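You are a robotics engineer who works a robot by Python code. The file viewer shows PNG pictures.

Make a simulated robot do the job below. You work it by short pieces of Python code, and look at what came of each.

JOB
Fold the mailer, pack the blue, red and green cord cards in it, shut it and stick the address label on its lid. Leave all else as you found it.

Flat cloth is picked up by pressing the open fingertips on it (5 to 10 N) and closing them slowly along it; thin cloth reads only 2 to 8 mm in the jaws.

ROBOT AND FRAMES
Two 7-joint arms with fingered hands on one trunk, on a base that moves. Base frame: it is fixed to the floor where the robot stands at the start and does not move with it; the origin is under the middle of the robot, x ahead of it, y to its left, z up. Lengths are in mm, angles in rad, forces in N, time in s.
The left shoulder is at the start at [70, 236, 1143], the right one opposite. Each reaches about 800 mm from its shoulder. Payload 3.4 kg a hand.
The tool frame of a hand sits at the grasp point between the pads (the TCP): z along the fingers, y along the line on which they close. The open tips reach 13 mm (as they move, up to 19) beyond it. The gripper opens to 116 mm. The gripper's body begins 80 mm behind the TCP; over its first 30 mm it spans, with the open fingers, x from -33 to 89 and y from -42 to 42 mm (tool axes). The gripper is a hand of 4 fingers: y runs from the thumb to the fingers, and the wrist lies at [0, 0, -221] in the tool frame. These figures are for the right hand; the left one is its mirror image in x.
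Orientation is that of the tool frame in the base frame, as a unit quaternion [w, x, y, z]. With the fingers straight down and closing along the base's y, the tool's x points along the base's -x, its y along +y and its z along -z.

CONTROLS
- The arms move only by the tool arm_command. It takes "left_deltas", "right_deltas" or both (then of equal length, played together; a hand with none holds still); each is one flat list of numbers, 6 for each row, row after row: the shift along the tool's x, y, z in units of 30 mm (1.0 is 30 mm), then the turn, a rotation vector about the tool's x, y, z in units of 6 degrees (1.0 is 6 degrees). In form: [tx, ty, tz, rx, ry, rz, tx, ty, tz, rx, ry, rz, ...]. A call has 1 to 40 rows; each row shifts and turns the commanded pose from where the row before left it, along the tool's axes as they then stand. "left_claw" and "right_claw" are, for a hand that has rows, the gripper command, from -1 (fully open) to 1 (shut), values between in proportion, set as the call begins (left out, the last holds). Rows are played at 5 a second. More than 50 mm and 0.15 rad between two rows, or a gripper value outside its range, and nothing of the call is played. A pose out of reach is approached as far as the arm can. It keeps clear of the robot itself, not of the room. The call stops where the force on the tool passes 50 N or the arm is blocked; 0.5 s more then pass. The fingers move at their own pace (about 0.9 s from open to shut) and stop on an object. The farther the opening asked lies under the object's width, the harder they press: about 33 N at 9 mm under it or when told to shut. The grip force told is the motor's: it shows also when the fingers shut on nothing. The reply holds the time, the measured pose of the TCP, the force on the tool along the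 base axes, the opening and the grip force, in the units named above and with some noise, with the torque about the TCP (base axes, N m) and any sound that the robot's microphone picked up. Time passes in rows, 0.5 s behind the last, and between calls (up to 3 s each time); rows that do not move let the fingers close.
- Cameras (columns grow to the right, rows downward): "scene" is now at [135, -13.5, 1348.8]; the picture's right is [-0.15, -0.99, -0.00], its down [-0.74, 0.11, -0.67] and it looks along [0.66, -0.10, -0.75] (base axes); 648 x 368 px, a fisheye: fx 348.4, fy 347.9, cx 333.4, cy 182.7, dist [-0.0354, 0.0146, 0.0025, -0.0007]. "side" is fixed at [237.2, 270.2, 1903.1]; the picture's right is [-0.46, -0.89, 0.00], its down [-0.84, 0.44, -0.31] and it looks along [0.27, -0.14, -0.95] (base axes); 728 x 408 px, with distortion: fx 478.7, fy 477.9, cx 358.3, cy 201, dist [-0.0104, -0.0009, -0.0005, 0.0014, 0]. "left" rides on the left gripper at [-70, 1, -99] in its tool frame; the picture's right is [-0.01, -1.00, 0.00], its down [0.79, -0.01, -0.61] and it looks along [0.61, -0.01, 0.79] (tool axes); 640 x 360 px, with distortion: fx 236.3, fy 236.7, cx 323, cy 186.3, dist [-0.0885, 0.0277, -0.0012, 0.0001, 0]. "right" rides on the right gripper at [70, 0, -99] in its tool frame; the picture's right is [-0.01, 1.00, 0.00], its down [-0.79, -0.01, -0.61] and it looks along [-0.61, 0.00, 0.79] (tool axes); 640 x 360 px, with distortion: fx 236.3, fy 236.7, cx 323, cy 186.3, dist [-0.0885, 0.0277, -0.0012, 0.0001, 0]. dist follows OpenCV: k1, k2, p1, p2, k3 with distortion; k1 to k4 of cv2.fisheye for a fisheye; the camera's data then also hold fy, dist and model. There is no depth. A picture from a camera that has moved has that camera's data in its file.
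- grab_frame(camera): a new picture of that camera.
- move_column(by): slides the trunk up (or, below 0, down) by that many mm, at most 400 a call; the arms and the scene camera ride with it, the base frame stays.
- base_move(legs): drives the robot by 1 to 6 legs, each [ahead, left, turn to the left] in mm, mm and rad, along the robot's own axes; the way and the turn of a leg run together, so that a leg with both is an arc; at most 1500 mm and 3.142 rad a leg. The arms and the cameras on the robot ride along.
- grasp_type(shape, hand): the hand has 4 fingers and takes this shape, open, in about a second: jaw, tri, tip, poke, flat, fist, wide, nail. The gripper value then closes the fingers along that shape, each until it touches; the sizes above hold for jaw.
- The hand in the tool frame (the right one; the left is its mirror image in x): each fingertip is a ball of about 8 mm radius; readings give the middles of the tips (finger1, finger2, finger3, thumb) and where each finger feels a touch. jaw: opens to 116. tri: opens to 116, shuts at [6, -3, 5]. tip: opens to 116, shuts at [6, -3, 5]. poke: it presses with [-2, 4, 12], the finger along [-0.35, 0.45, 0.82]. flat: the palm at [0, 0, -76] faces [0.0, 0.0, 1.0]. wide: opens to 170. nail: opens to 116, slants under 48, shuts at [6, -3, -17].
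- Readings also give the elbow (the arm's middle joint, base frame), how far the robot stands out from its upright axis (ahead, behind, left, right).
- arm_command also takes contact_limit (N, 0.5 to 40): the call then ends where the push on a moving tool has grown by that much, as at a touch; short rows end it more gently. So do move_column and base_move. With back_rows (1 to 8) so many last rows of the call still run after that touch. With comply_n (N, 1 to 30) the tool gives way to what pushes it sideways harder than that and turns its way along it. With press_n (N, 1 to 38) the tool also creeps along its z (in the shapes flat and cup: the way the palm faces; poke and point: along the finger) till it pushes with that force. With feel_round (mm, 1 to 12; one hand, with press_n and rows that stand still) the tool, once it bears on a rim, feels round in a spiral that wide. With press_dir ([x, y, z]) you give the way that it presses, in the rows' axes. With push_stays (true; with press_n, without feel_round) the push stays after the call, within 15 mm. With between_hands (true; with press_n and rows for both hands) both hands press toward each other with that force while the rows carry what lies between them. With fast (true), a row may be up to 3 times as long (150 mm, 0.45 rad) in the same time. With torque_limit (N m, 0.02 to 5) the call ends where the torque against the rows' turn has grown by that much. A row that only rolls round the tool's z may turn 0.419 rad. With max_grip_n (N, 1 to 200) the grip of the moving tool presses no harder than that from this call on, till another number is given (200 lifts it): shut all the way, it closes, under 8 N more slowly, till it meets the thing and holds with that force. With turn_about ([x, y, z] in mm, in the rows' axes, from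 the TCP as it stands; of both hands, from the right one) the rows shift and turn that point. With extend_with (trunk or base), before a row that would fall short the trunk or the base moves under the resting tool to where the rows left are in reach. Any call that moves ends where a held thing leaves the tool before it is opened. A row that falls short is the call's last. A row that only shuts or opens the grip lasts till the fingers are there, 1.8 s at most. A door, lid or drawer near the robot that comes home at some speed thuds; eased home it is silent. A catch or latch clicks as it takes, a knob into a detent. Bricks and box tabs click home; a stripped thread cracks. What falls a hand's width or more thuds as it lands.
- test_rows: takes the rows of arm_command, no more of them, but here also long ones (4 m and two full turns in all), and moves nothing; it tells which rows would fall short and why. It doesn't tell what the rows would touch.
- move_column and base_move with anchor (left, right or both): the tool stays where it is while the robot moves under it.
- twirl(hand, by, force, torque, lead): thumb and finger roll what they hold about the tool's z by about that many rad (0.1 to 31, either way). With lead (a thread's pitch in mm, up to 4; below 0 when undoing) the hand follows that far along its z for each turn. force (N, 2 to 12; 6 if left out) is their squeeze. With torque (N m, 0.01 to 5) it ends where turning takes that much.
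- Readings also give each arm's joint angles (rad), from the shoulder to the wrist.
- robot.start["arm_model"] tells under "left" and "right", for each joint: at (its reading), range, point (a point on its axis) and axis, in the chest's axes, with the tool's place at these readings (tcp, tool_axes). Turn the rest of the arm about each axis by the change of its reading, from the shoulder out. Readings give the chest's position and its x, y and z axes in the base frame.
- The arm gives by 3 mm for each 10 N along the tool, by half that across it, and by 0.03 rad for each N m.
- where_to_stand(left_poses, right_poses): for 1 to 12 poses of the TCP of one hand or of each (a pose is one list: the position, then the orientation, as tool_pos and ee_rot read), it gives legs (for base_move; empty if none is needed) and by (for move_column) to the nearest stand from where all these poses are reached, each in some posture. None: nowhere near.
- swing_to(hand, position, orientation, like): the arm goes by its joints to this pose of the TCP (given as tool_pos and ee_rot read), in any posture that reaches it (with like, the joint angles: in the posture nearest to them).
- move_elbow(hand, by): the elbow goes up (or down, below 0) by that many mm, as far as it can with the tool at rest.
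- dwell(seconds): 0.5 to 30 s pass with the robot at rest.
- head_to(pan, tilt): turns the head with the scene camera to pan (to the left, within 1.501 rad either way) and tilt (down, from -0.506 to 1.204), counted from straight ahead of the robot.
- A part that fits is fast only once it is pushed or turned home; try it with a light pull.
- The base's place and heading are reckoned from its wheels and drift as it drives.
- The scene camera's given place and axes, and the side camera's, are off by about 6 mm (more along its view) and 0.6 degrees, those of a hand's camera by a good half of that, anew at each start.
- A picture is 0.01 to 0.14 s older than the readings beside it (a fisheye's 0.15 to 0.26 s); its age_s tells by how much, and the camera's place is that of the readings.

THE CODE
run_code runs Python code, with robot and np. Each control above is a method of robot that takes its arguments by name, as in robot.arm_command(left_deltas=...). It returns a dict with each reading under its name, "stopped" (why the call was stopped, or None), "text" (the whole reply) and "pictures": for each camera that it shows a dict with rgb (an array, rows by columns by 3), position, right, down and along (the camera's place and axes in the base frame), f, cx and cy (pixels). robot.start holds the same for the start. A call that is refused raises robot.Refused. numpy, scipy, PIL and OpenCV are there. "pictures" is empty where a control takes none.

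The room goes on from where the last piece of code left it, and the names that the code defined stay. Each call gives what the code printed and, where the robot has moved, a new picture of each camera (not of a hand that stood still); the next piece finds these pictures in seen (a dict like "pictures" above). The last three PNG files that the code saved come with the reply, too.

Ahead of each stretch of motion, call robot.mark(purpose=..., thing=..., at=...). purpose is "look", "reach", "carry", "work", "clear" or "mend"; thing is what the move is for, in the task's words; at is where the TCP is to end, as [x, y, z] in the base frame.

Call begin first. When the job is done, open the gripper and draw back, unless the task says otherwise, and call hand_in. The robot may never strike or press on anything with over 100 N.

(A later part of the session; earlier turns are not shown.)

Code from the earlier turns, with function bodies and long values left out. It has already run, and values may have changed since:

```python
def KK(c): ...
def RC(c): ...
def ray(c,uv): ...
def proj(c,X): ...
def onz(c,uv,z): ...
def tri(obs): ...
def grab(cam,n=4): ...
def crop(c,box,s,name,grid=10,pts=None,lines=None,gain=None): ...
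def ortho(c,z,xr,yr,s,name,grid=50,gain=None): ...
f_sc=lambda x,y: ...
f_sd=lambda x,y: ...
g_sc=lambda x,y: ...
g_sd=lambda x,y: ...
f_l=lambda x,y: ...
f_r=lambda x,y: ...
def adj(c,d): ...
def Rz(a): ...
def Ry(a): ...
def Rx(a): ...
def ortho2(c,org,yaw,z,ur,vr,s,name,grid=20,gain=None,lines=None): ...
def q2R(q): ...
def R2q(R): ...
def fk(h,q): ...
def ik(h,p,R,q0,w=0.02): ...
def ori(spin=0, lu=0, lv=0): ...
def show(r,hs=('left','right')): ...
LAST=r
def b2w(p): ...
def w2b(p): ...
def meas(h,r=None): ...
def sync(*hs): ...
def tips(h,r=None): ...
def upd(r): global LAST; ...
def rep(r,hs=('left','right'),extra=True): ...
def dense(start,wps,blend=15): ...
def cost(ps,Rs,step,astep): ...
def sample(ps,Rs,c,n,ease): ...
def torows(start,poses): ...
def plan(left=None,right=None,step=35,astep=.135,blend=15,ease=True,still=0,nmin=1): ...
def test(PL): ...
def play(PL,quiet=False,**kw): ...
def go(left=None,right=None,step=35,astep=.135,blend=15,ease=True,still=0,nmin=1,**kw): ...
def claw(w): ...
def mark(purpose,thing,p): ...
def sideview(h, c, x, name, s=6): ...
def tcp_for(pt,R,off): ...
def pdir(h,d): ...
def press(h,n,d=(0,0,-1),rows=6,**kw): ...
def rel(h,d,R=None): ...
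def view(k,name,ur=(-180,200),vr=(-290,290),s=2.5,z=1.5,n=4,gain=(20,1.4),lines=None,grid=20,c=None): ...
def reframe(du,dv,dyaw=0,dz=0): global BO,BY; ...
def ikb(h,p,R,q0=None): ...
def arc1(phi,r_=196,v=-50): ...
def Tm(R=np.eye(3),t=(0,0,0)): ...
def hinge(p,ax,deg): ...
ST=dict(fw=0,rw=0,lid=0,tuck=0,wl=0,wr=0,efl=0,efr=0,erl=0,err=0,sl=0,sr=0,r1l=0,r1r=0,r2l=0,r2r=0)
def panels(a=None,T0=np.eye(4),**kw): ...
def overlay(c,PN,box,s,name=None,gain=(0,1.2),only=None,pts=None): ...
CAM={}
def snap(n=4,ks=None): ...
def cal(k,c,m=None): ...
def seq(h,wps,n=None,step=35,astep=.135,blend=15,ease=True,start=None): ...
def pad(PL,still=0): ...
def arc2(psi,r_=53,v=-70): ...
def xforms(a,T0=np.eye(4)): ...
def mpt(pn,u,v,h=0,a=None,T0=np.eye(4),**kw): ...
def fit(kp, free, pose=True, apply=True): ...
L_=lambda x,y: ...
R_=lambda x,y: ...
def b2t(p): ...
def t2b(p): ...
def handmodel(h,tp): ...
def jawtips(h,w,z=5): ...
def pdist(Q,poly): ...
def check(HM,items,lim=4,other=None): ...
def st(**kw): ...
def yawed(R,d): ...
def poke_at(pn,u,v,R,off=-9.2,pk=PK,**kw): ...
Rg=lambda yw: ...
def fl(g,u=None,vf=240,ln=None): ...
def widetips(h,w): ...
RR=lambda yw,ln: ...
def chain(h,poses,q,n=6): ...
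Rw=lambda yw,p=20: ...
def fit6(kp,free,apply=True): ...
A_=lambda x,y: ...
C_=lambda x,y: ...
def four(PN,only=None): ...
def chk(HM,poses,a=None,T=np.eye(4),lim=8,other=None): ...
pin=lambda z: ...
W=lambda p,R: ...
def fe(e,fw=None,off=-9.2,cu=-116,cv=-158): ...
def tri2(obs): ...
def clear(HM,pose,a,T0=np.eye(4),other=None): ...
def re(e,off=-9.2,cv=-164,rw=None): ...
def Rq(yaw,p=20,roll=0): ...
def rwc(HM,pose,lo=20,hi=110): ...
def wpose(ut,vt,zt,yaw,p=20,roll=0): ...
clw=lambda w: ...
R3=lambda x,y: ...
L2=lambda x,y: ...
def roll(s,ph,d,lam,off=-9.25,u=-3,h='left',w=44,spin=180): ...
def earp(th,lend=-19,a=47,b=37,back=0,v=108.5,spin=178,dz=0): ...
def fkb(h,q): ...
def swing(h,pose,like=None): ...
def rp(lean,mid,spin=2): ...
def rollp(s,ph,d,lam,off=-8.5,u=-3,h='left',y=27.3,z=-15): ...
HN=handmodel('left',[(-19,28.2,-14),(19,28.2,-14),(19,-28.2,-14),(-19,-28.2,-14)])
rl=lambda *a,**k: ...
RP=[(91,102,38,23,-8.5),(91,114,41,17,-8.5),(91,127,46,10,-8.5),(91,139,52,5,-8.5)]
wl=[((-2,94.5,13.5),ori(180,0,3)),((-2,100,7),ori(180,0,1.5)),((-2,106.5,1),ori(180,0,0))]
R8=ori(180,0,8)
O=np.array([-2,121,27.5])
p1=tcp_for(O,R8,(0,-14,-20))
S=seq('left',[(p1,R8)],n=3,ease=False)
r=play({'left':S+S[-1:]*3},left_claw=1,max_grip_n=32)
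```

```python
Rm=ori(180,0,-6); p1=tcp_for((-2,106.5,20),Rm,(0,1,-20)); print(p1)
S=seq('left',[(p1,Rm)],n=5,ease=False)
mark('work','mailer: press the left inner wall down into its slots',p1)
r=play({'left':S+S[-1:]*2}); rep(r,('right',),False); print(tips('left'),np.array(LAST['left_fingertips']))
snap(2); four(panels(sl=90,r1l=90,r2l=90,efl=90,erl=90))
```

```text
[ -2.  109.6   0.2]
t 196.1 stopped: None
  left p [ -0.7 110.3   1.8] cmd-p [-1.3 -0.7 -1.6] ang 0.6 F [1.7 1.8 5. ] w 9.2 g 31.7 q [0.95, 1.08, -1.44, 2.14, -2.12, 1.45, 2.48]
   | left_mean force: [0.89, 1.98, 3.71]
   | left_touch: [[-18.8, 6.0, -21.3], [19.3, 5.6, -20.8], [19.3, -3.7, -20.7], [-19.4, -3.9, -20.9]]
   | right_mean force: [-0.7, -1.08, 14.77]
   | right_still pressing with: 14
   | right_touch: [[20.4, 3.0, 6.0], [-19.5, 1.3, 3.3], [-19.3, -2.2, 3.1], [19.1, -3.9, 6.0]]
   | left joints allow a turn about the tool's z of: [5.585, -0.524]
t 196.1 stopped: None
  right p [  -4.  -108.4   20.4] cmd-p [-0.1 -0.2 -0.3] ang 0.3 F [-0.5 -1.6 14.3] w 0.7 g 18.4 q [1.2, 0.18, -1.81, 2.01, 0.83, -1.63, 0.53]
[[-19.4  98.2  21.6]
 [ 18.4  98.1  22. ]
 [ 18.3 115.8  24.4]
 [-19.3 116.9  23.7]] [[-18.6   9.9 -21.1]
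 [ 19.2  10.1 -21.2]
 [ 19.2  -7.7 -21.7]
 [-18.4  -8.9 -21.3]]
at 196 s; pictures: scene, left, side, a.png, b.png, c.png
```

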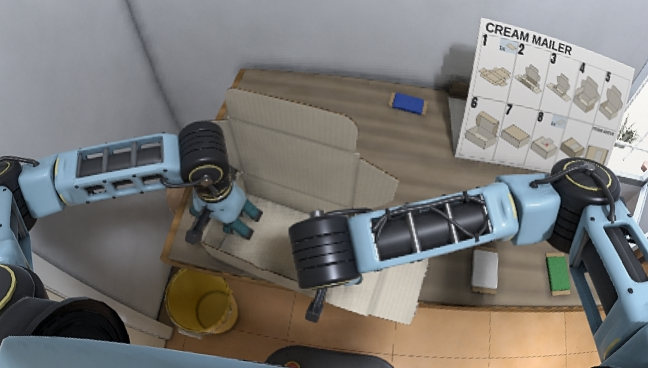

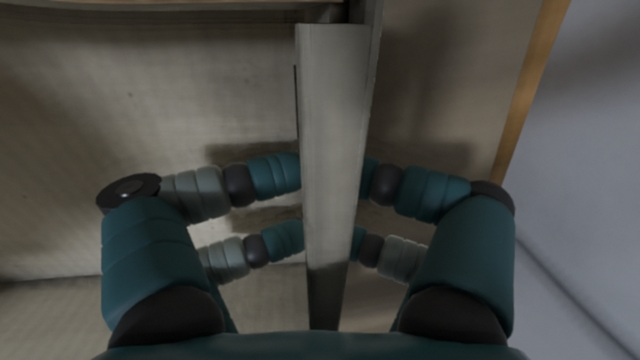

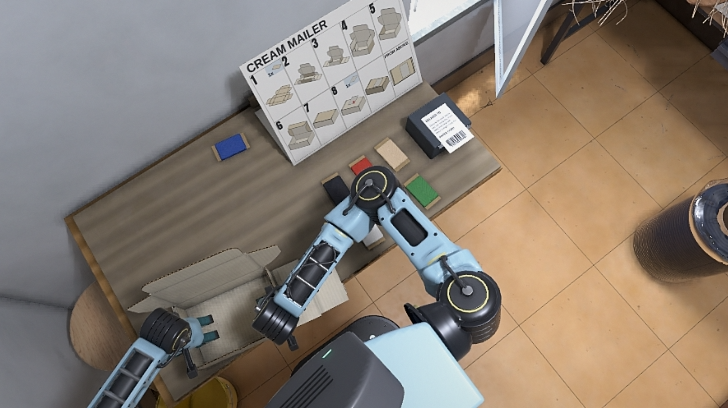

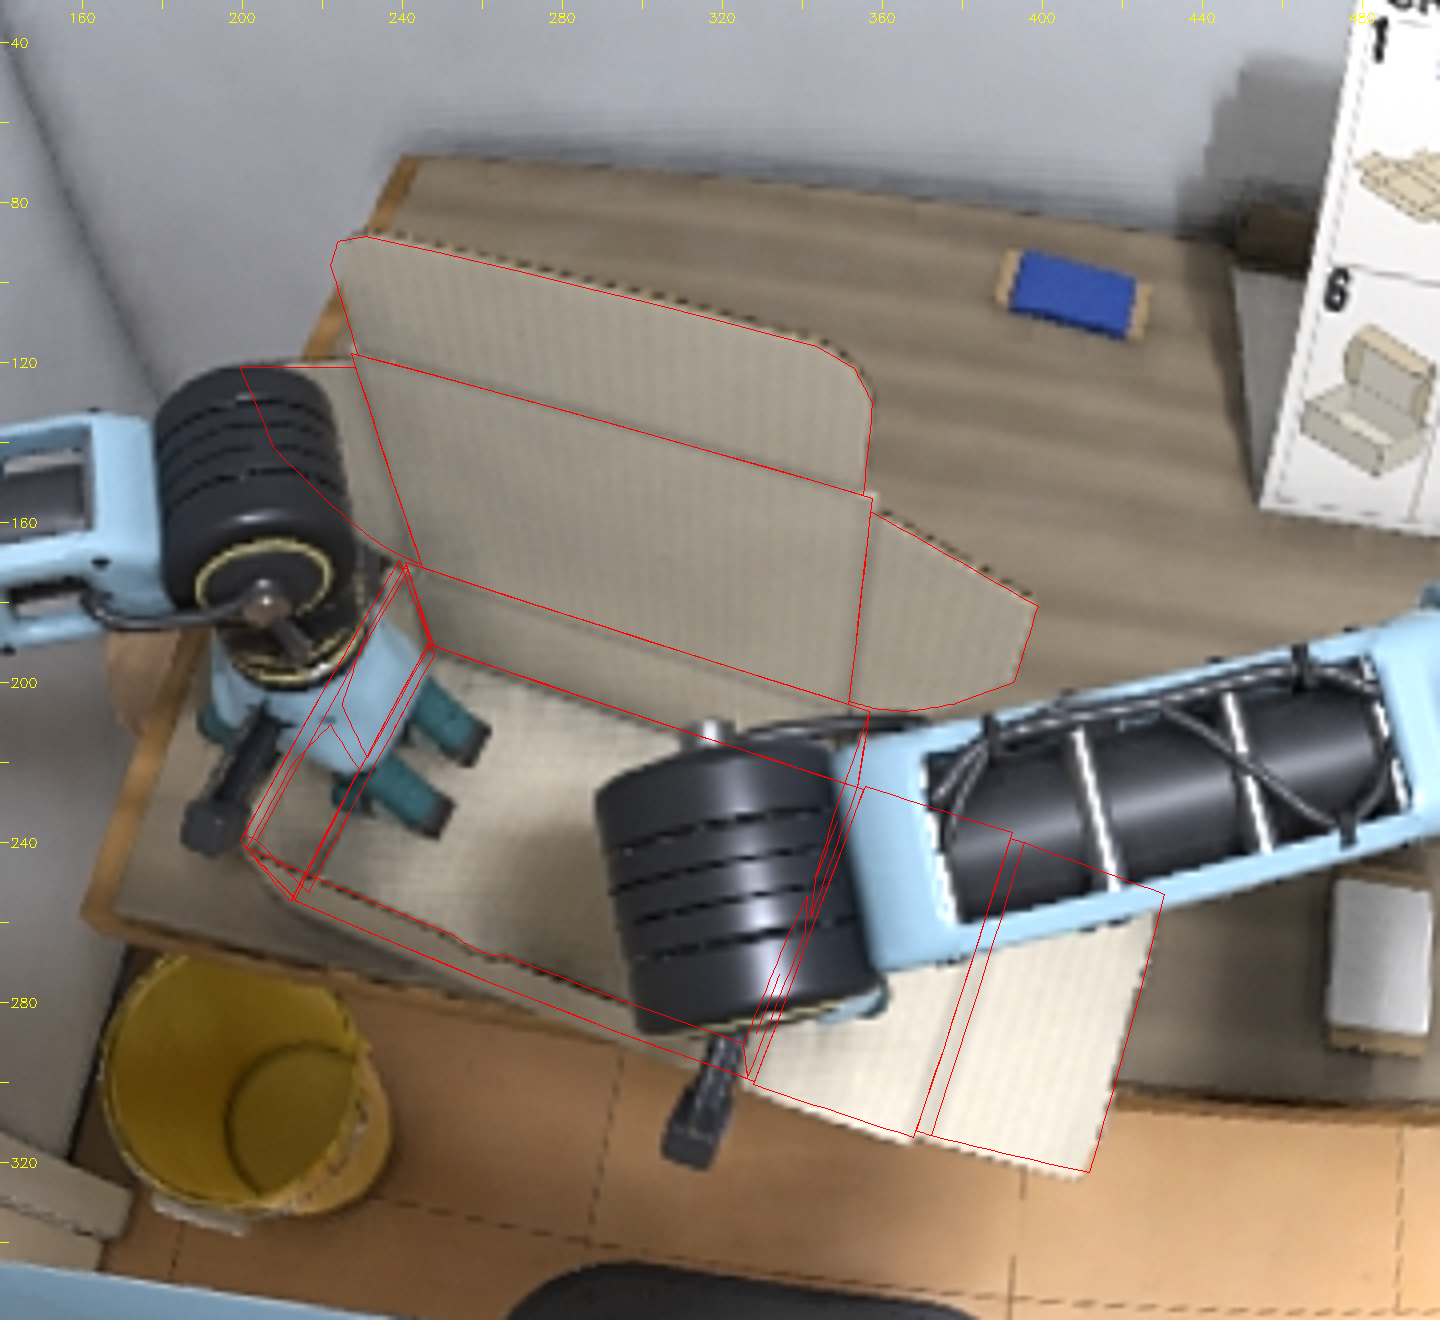

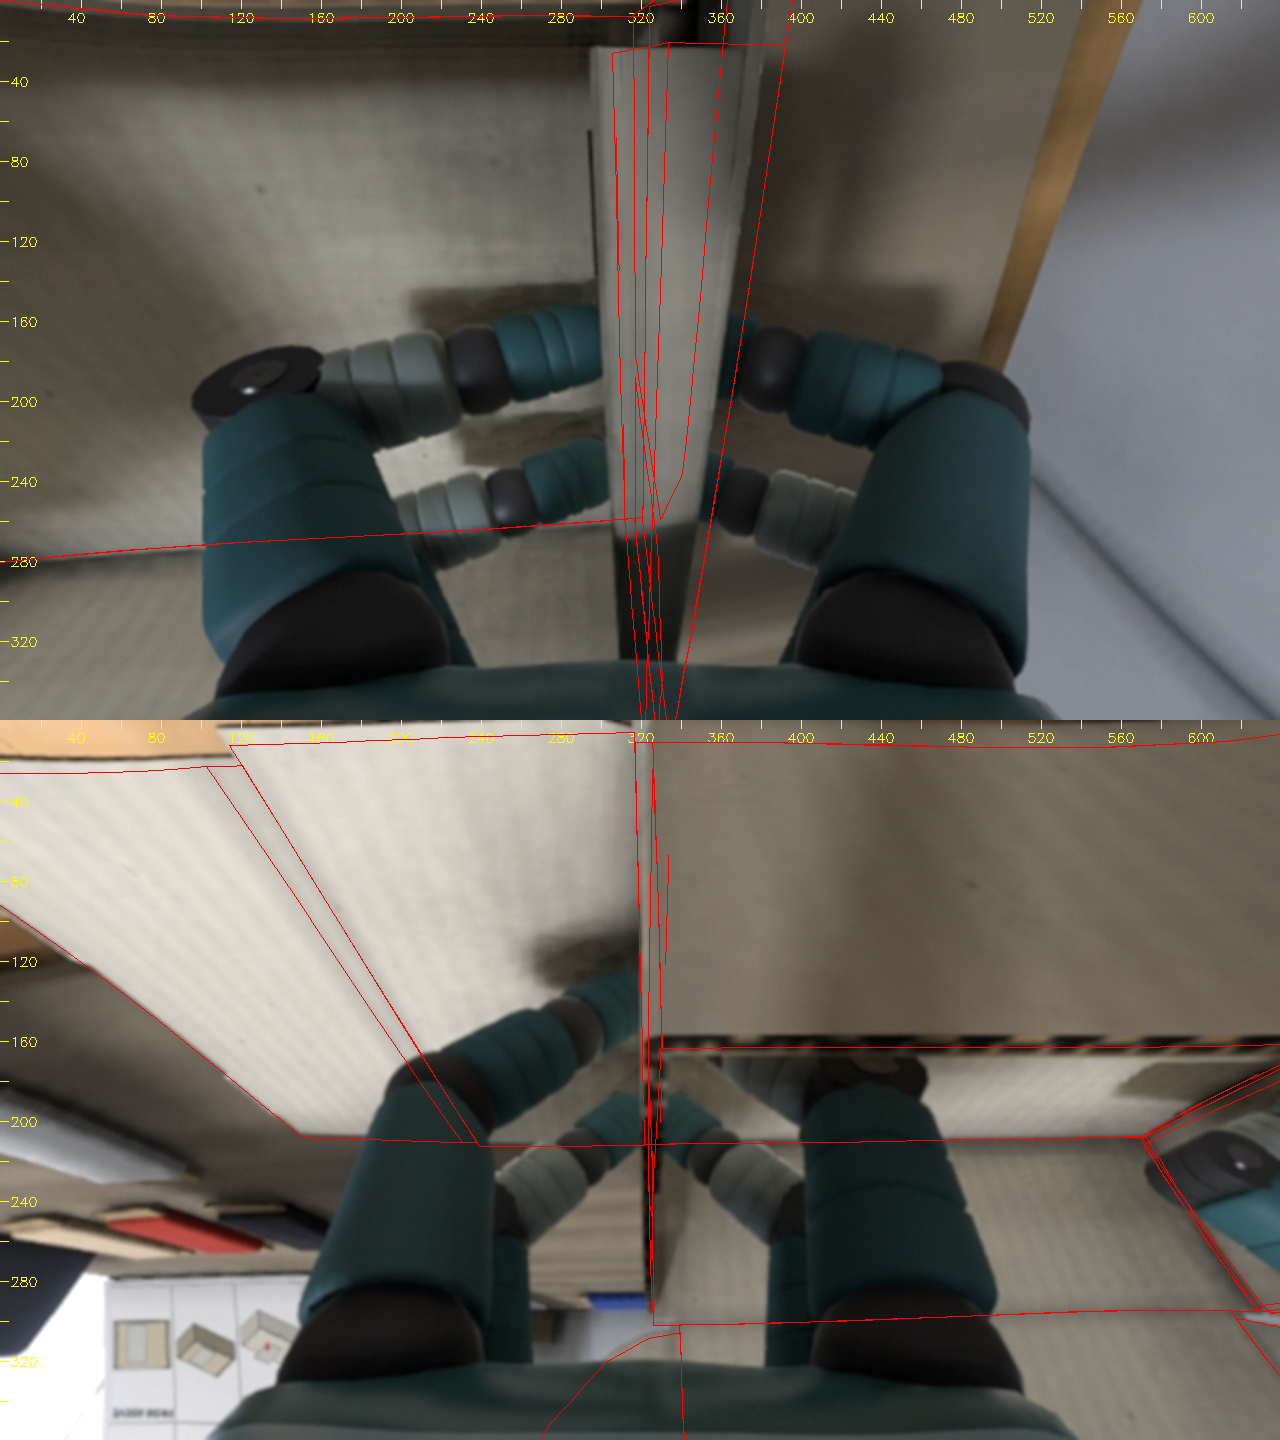

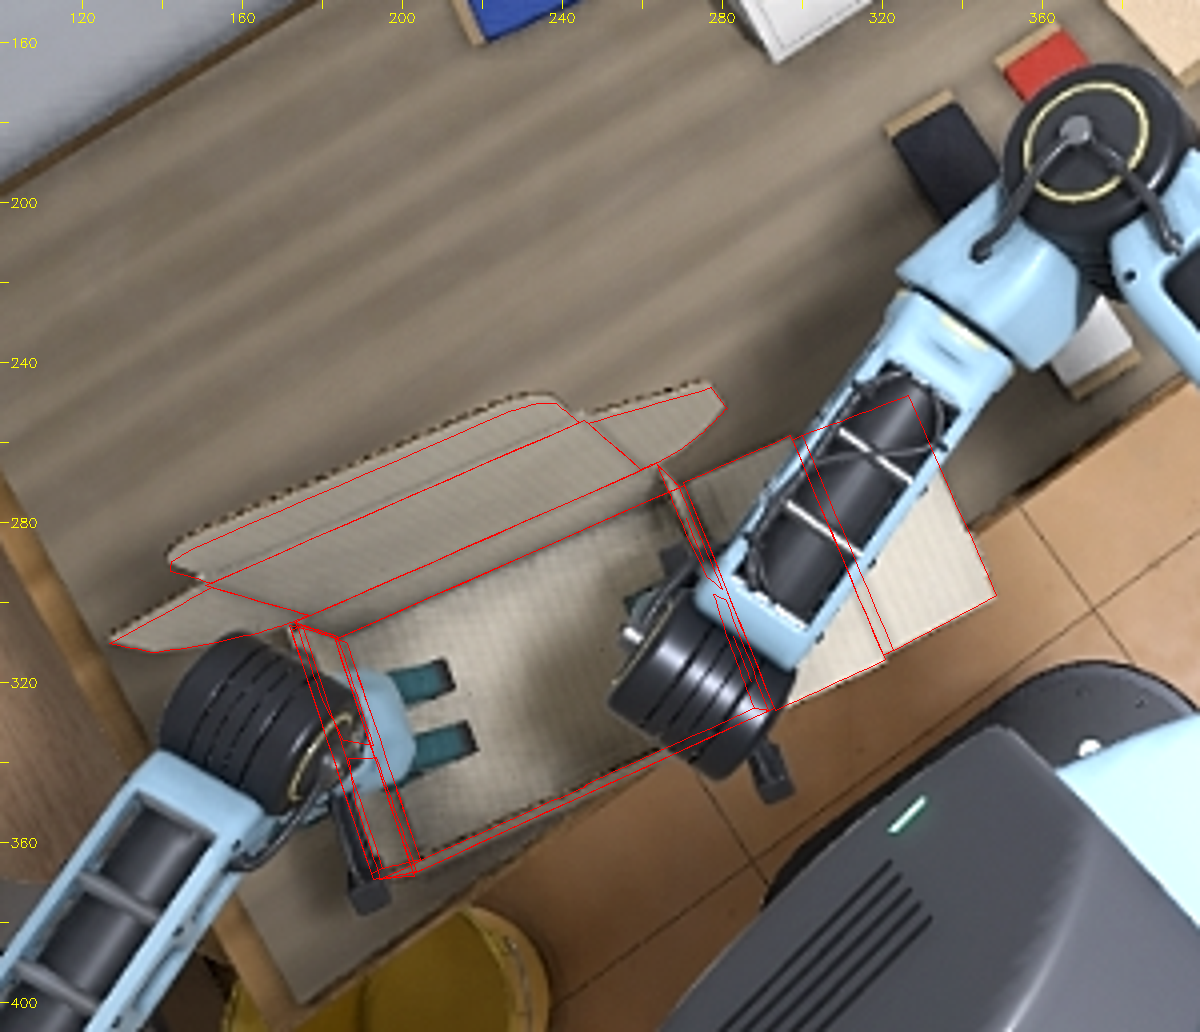

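```python
snap(6,['left','side','scene'])
crop(CAM['left'],(250,0,420,200),6,'a.png',grid=10,gain=(20,2.0))
crop(CAM['side'],(160,295,230,380),12,'b.png',grid=10,gain=(30,1.7))
crop(CAM['scene'],(185,160,275,265),10,'c.png',grid=10,gain=(30,1.6))
```

```text
at 196 s; pictures: a.png, b.png, c.png
```

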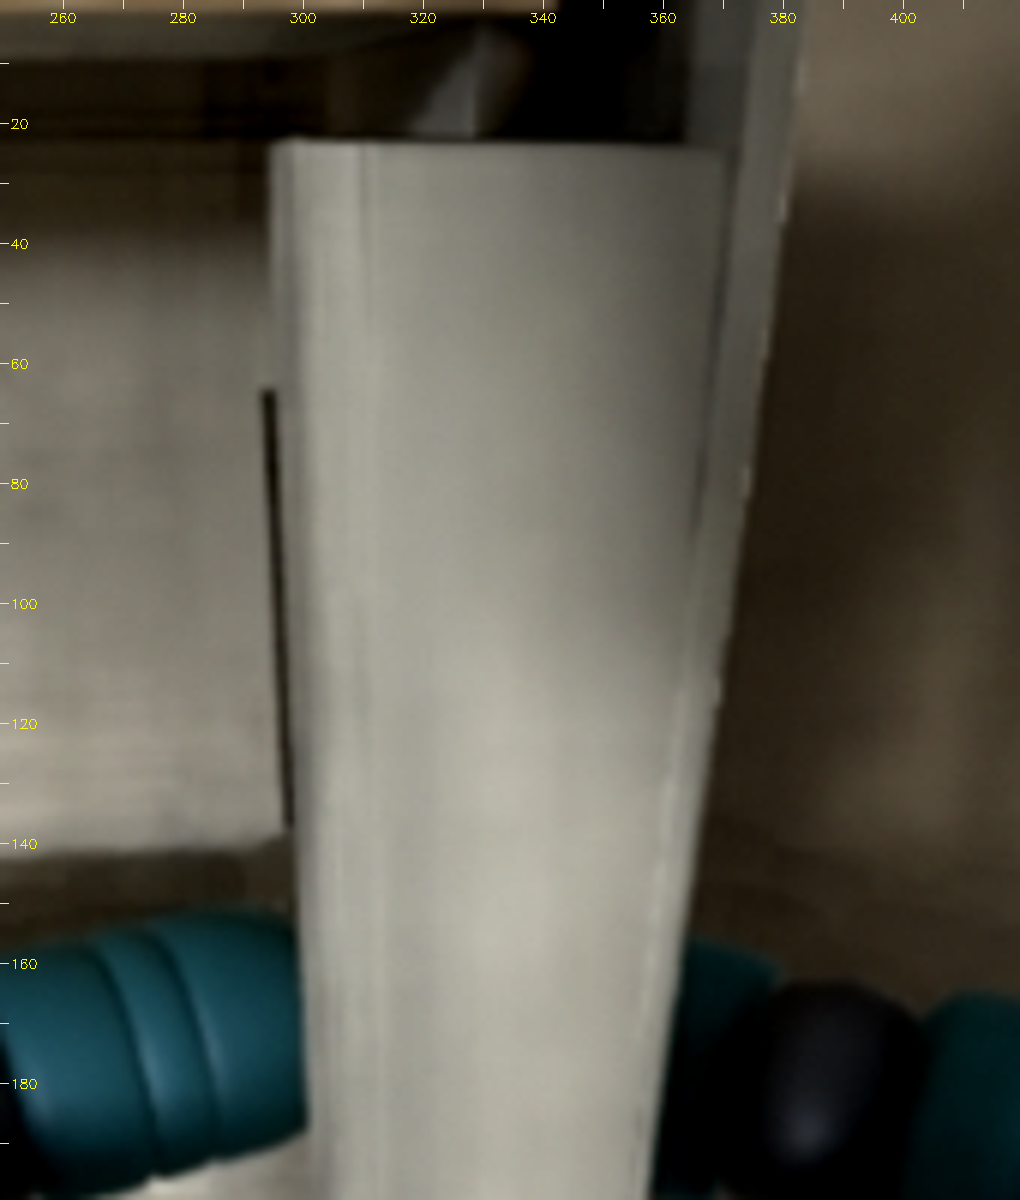

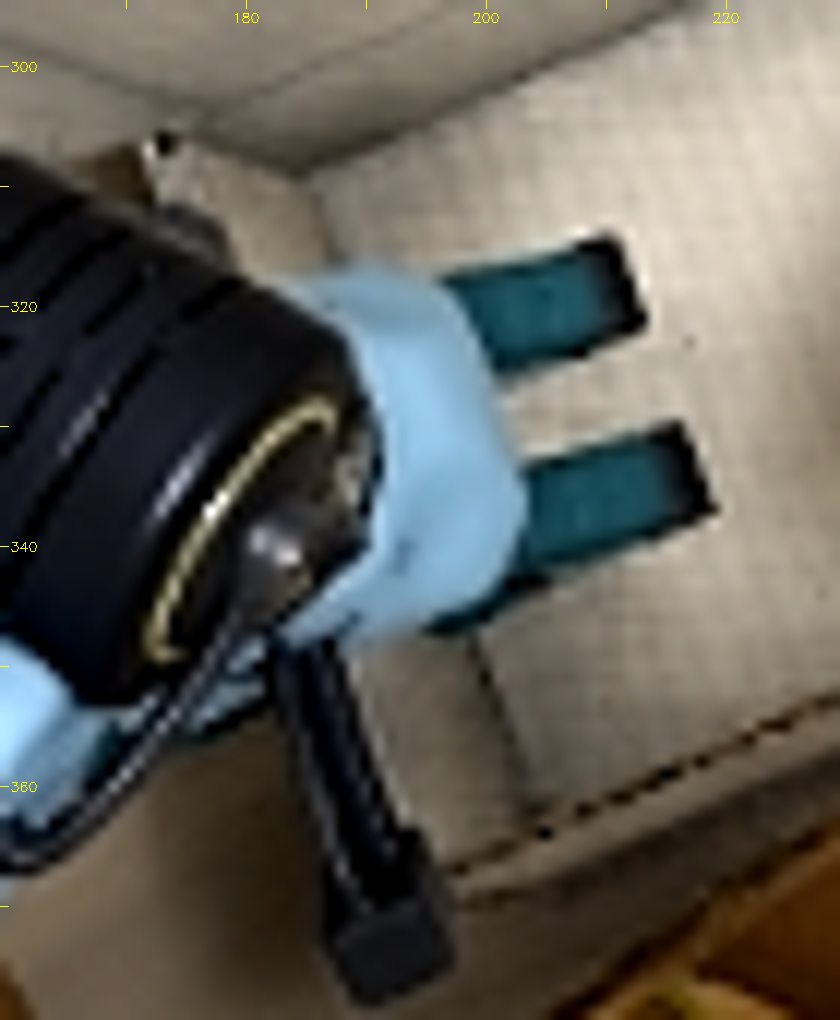

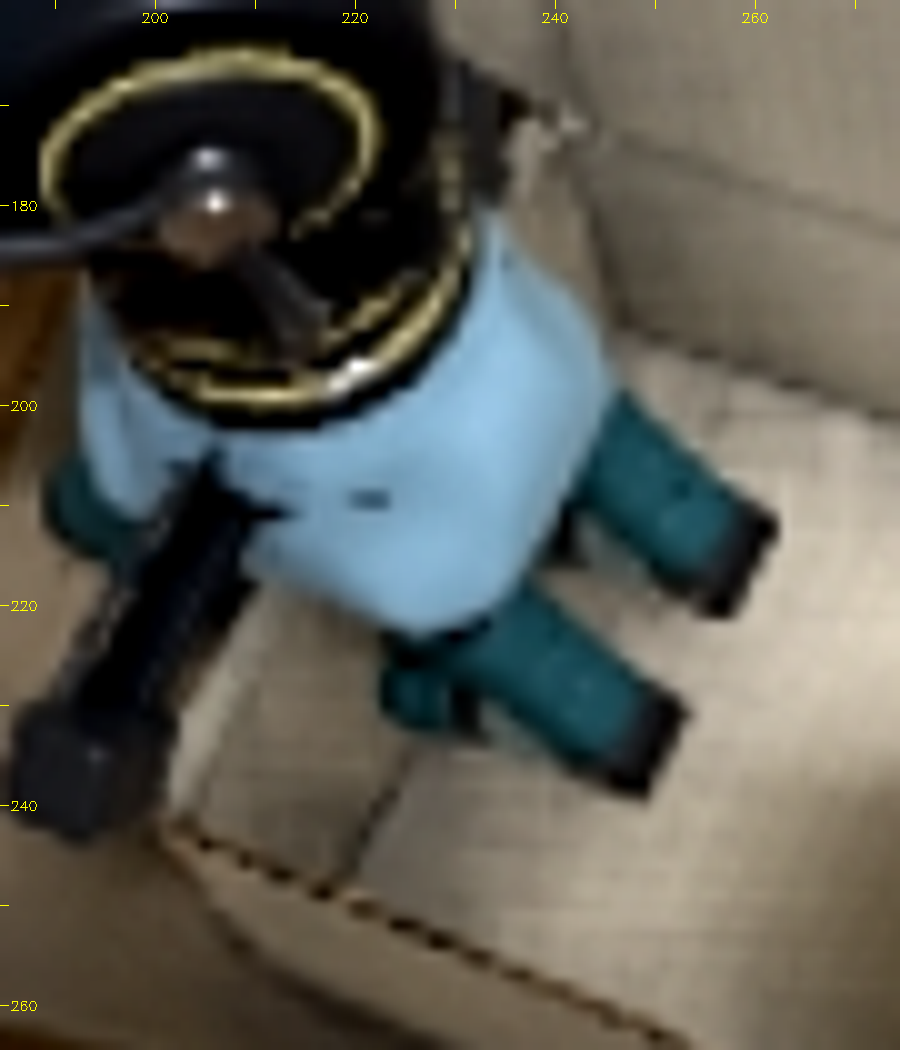

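```python
import inspect
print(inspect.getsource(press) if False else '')
snap(2)
four(None) if False else None
print({k:v for k,v in LAST.items() if k not in('pictures','text')})
print(LAST['text'])
print(ST)
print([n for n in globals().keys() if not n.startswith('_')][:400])
```

```text
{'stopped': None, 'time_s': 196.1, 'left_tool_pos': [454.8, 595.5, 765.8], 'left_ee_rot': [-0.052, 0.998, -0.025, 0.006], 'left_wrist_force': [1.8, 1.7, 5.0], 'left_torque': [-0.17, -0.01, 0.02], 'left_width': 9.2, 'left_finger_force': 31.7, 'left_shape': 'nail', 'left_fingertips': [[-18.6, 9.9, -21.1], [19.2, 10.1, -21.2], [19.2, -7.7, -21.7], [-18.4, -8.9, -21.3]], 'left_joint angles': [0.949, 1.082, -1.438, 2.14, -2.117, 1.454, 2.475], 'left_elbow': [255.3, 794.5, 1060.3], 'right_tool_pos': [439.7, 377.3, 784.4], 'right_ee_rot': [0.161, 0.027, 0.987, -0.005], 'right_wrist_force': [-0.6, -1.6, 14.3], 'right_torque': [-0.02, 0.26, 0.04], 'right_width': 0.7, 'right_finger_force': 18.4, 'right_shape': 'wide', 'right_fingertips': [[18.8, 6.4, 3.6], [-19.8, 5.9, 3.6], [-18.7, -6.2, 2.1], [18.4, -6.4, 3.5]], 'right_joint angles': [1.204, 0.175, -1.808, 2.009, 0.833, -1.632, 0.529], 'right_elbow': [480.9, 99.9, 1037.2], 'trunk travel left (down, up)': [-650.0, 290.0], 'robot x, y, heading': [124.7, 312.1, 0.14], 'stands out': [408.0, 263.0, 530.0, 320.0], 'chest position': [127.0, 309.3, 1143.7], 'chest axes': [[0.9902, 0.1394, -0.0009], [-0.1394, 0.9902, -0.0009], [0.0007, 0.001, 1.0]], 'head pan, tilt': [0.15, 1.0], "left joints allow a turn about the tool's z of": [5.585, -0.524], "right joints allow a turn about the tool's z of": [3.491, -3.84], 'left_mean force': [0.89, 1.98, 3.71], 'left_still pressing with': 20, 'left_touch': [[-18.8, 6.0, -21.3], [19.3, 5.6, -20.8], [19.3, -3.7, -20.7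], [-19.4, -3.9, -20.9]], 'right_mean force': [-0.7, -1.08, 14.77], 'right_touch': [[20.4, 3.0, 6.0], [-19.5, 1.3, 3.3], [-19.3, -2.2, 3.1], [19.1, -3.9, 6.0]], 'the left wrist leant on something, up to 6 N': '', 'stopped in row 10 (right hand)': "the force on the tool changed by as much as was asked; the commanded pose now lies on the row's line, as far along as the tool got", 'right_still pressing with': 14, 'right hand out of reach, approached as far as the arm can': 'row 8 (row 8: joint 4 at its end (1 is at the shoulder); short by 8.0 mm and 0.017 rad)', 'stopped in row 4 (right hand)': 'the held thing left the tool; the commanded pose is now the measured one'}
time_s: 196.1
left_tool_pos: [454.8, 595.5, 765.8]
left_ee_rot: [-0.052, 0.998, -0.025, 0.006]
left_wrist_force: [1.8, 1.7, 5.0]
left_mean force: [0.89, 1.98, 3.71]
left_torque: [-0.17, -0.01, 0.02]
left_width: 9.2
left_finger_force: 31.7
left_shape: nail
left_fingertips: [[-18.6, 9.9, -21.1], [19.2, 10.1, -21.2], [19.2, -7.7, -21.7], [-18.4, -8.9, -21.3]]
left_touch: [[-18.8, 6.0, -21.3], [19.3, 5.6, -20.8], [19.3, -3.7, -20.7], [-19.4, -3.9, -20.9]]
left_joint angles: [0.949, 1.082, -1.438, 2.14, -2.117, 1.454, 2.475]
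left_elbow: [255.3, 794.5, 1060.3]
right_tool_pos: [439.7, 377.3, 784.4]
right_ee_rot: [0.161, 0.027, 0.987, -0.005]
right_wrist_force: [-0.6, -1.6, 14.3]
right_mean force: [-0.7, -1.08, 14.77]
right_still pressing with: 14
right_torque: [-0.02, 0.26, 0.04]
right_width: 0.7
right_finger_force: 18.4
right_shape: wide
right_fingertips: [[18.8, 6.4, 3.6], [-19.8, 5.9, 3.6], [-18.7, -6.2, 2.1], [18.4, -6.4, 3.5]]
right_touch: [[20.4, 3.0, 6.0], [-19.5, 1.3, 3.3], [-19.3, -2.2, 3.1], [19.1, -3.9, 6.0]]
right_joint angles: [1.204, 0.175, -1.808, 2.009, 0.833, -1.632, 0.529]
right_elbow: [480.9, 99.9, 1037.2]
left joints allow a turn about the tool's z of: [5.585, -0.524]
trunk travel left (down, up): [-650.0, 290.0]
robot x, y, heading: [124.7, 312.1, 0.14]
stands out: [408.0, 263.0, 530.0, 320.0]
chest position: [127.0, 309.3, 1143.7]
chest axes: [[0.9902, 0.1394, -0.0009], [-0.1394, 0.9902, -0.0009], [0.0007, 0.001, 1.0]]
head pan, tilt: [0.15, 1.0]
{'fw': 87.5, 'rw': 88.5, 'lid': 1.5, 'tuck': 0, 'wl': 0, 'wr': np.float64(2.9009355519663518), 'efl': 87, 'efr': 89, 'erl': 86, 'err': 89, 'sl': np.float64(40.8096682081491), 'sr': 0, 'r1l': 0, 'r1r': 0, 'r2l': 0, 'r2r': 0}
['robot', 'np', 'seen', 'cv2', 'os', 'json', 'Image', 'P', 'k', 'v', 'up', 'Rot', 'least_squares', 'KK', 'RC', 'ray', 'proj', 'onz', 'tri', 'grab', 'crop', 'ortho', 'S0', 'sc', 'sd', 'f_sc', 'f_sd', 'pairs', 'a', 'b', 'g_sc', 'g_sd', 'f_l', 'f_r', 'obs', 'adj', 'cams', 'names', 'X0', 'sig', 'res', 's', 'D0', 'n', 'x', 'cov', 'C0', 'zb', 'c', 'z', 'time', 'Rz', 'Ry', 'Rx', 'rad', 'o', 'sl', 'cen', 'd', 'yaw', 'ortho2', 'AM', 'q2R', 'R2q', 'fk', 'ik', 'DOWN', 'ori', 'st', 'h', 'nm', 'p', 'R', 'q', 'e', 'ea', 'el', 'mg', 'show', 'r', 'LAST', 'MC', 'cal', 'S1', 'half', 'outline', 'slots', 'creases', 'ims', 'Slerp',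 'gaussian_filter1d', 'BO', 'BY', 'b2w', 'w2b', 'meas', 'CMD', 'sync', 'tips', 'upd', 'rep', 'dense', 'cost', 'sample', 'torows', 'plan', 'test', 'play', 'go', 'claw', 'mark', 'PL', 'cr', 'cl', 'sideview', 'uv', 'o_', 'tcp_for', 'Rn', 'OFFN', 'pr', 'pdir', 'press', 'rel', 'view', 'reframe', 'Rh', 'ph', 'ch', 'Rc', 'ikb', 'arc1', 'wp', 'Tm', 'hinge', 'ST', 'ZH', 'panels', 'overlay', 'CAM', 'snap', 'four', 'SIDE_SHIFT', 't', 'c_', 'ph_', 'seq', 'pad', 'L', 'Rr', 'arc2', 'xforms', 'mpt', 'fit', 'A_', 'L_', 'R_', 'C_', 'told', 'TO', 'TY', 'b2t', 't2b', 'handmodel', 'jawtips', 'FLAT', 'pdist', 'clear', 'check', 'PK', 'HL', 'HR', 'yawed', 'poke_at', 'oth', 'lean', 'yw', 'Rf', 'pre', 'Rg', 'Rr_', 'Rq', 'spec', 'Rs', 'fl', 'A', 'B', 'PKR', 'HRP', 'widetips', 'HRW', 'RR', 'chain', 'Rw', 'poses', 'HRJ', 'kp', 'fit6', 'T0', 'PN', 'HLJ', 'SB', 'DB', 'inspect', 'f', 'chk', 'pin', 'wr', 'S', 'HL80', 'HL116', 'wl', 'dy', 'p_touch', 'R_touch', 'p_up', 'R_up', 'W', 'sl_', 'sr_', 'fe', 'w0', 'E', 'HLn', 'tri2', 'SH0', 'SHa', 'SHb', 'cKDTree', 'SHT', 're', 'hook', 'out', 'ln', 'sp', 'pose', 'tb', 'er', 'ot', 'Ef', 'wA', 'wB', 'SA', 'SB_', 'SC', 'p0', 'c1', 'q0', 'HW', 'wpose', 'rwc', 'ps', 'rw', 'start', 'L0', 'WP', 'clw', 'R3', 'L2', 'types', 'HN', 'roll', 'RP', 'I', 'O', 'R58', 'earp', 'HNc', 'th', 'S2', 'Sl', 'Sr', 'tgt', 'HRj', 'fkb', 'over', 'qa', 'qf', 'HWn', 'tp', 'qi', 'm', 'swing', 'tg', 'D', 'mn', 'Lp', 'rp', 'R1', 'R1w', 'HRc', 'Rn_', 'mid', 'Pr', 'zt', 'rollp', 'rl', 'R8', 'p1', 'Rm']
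at 196 s; pictures: none, as the robot has not moved
```

```python
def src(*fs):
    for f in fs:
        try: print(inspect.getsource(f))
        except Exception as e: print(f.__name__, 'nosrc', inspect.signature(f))
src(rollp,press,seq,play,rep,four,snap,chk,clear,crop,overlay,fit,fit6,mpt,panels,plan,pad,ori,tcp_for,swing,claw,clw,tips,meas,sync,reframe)
four(None) if False else None
S=st(sl=90,r1l=90,r2l=90)
print(S)
try:
    four(panels(**S))
except Exception as e: print(e)
```

```text
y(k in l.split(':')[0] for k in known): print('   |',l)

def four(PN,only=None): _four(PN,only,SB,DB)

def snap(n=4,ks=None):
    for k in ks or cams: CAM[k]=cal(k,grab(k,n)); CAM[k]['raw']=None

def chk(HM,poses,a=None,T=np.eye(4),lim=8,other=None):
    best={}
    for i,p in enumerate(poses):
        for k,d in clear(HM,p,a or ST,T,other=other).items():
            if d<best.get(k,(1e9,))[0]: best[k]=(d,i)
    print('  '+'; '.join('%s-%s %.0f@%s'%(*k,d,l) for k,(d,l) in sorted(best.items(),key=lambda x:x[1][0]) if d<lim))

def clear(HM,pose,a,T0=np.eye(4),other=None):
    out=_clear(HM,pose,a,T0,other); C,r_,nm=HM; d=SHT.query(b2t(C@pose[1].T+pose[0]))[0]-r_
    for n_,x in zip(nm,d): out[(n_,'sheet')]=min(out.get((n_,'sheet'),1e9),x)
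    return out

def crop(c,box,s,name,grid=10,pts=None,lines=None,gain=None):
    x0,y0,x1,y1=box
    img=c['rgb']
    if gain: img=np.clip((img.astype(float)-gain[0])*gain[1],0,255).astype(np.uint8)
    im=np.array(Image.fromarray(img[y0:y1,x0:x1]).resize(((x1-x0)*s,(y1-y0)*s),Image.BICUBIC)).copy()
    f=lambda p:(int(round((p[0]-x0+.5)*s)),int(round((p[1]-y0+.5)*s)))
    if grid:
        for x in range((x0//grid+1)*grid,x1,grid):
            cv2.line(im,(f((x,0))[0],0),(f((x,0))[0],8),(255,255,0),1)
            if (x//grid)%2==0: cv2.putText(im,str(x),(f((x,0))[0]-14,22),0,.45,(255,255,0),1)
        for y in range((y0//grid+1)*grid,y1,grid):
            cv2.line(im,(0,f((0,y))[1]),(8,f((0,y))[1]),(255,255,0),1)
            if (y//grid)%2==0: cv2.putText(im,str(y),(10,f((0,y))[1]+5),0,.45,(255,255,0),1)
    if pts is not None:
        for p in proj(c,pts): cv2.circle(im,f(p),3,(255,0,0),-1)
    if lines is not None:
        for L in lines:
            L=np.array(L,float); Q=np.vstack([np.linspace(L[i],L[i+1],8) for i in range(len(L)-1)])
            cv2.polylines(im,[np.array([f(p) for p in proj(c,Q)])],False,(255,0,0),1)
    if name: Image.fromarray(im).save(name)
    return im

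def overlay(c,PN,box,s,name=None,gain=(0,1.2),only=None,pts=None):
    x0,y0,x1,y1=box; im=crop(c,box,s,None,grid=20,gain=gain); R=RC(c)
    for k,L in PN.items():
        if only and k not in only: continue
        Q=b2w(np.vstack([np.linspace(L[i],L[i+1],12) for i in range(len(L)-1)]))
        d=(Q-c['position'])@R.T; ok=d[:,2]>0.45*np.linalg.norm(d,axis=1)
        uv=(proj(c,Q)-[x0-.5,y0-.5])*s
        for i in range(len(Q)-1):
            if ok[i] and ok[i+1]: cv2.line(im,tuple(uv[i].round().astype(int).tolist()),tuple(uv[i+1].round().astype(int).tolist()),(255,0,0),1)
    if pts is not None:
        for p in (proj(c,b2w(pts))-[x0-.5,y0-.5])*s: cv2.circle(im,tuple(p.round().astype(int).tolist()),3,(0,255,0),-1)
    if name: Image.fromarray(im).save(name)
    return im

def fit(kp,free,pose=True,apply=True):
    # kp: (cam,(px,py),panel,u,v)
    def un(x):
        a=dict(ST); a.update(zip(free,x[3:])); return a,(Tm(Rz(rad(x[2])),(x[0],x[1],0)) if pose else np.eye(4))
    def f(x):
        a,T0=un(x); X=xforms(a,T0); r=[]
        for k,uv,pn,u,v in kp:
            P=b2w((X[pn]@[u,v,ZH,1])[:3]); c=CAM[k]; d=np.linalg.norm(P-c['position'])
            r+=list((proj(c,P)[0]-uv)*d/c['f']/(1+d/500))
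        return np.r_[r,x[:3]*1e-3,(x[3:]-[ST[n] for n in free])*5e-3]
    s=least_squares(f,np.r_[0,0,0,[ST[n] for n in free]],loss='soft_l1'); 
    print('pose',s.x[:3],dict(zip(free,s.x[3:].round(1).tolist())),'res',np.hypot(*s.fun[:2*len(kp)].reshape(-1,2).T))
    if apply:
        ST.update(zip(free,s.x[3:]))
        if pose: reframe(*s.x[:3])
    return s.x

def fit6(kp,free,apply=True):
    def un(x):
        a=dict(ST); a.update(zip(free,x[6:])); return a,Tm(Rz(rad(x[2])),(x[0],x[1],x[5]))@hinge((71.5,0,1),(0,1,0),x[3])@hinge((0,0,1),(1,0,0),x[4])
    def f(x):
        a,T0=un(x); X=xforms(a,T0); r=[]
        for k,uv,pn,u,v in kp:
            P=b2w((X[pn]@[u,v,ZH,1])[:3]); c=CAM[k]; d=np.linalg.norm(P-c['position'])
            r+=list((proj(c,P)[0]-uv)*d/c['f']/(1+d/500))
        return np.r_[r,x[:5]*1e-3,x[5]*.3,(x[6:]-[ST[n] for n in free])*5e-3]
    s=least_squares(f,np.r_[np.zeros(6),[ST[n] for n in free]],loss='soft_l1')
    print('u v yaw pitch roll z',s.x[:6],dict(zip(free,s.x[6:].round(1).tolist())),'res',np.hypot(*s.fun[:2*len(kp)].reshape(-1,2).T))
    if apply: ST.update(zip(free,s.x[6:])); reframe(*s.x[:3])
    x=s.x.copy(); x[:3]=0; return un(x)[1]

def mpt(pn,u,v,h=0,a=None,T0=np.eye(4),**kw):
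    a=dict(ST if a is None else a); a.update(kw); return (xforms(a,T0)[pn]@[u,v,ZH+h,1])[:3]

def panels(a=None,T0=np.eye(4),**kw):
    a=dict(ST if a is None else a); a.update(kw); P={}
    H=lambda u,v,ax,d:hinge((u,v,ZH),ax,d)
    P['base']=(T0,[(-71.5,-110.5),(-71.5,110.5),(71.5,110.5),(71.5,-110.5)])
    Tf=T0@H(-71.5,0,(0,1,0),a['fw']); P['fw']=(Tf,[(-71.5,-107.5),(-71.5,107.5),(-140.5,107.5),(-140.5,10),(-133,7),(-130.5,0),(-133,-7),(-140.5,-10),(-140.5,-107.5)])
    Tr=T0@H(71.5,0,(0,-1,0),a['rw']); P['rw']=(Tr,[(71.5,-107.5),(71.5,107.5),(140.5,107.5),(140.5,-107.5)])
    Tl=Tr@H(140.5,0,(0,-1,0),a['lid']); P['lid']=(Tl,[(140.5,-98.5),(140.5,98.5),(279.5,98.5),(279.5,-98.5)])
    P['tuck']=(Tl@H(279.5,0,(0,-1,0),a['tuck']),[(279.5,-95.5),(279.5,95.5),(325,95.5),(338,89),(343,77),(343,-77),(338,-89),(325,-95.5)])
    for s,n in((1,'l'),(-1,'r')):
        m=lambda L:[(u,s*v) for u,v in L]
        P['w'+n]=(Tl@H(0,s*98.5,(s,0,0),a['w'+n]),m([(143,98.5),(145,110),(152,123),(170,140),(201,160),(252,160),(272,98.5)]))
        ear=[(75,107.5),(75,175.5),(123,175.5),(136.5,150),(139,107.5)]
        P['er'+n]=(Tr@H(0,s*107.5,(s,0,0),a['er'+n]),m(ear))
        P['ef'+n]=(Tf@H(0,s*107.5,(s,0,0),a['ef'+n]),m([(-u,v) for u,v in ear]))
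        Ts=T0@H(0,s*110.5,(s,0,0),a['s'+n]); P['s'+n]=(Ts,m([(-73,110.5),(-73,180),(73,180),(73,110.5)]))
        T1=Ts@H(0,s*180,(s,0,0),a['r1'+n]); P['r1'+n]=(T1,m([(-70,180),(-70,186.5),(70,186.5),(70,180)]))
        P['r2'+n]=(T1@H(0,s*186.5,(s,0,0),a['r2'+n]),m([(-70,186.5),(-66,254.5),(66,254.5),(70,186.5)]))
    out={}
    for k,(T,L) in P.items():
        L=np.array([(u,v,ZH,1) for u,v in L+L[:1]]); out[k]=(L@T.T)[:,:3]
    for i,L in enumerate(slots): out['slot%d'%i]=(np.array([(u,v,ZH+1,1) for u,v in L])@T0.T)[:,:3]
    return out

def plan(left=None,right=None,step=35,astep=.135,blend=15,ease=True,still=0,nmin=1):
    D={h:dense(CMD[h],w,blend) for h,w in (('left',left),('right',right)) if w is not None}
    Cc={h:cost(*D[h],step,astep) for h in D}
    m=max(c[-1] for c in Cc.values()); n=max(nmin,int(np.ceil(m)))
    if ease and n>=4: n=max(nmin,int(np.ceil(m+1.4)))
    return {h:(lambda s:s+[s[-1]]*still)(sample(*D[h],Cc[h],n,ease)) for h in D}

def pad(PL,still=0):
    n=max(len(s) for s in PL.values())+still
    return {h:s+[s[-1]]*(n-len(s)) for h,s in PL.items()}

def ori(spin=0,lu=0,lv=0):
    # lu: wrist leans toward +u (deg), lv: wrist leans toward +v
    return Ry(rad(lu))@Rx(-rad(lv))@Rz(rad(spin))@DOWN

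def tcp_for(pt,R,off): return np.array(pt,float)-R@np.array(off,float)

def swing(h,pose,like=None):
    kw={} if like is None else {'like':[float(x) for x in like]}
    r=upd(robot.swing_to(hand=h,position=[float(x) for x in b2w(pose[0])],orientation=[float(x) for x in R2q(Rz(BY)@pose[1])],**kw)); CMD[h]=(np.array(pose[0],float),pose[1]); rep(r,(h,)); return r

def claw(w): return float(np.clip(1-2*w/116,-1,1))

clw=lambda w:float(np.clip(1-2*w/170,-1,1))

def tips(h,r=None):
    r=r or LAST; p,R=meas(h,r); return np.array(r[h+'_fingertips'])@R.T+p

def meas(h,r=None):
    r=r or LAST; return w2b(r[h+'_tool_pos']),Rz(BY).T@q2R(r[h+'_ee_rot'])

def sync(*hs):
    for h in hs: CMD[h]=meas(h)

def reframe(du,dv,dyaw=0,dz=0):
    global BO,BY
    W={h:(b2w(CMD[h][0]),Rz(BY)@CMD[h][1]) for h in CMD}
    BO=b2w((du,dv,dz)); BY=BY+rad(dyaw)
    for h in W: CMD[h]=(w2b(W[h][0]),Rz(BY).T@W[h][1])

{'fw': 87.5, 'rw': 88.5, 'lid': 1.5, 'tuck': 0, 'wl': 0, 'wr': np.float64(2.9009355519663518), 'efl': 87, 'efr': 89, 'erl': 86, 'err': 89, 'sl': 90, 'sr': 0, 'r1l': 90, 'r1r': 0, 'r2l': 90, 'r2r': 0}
at 196 s; pictures: a.png, b.png, c.png
```

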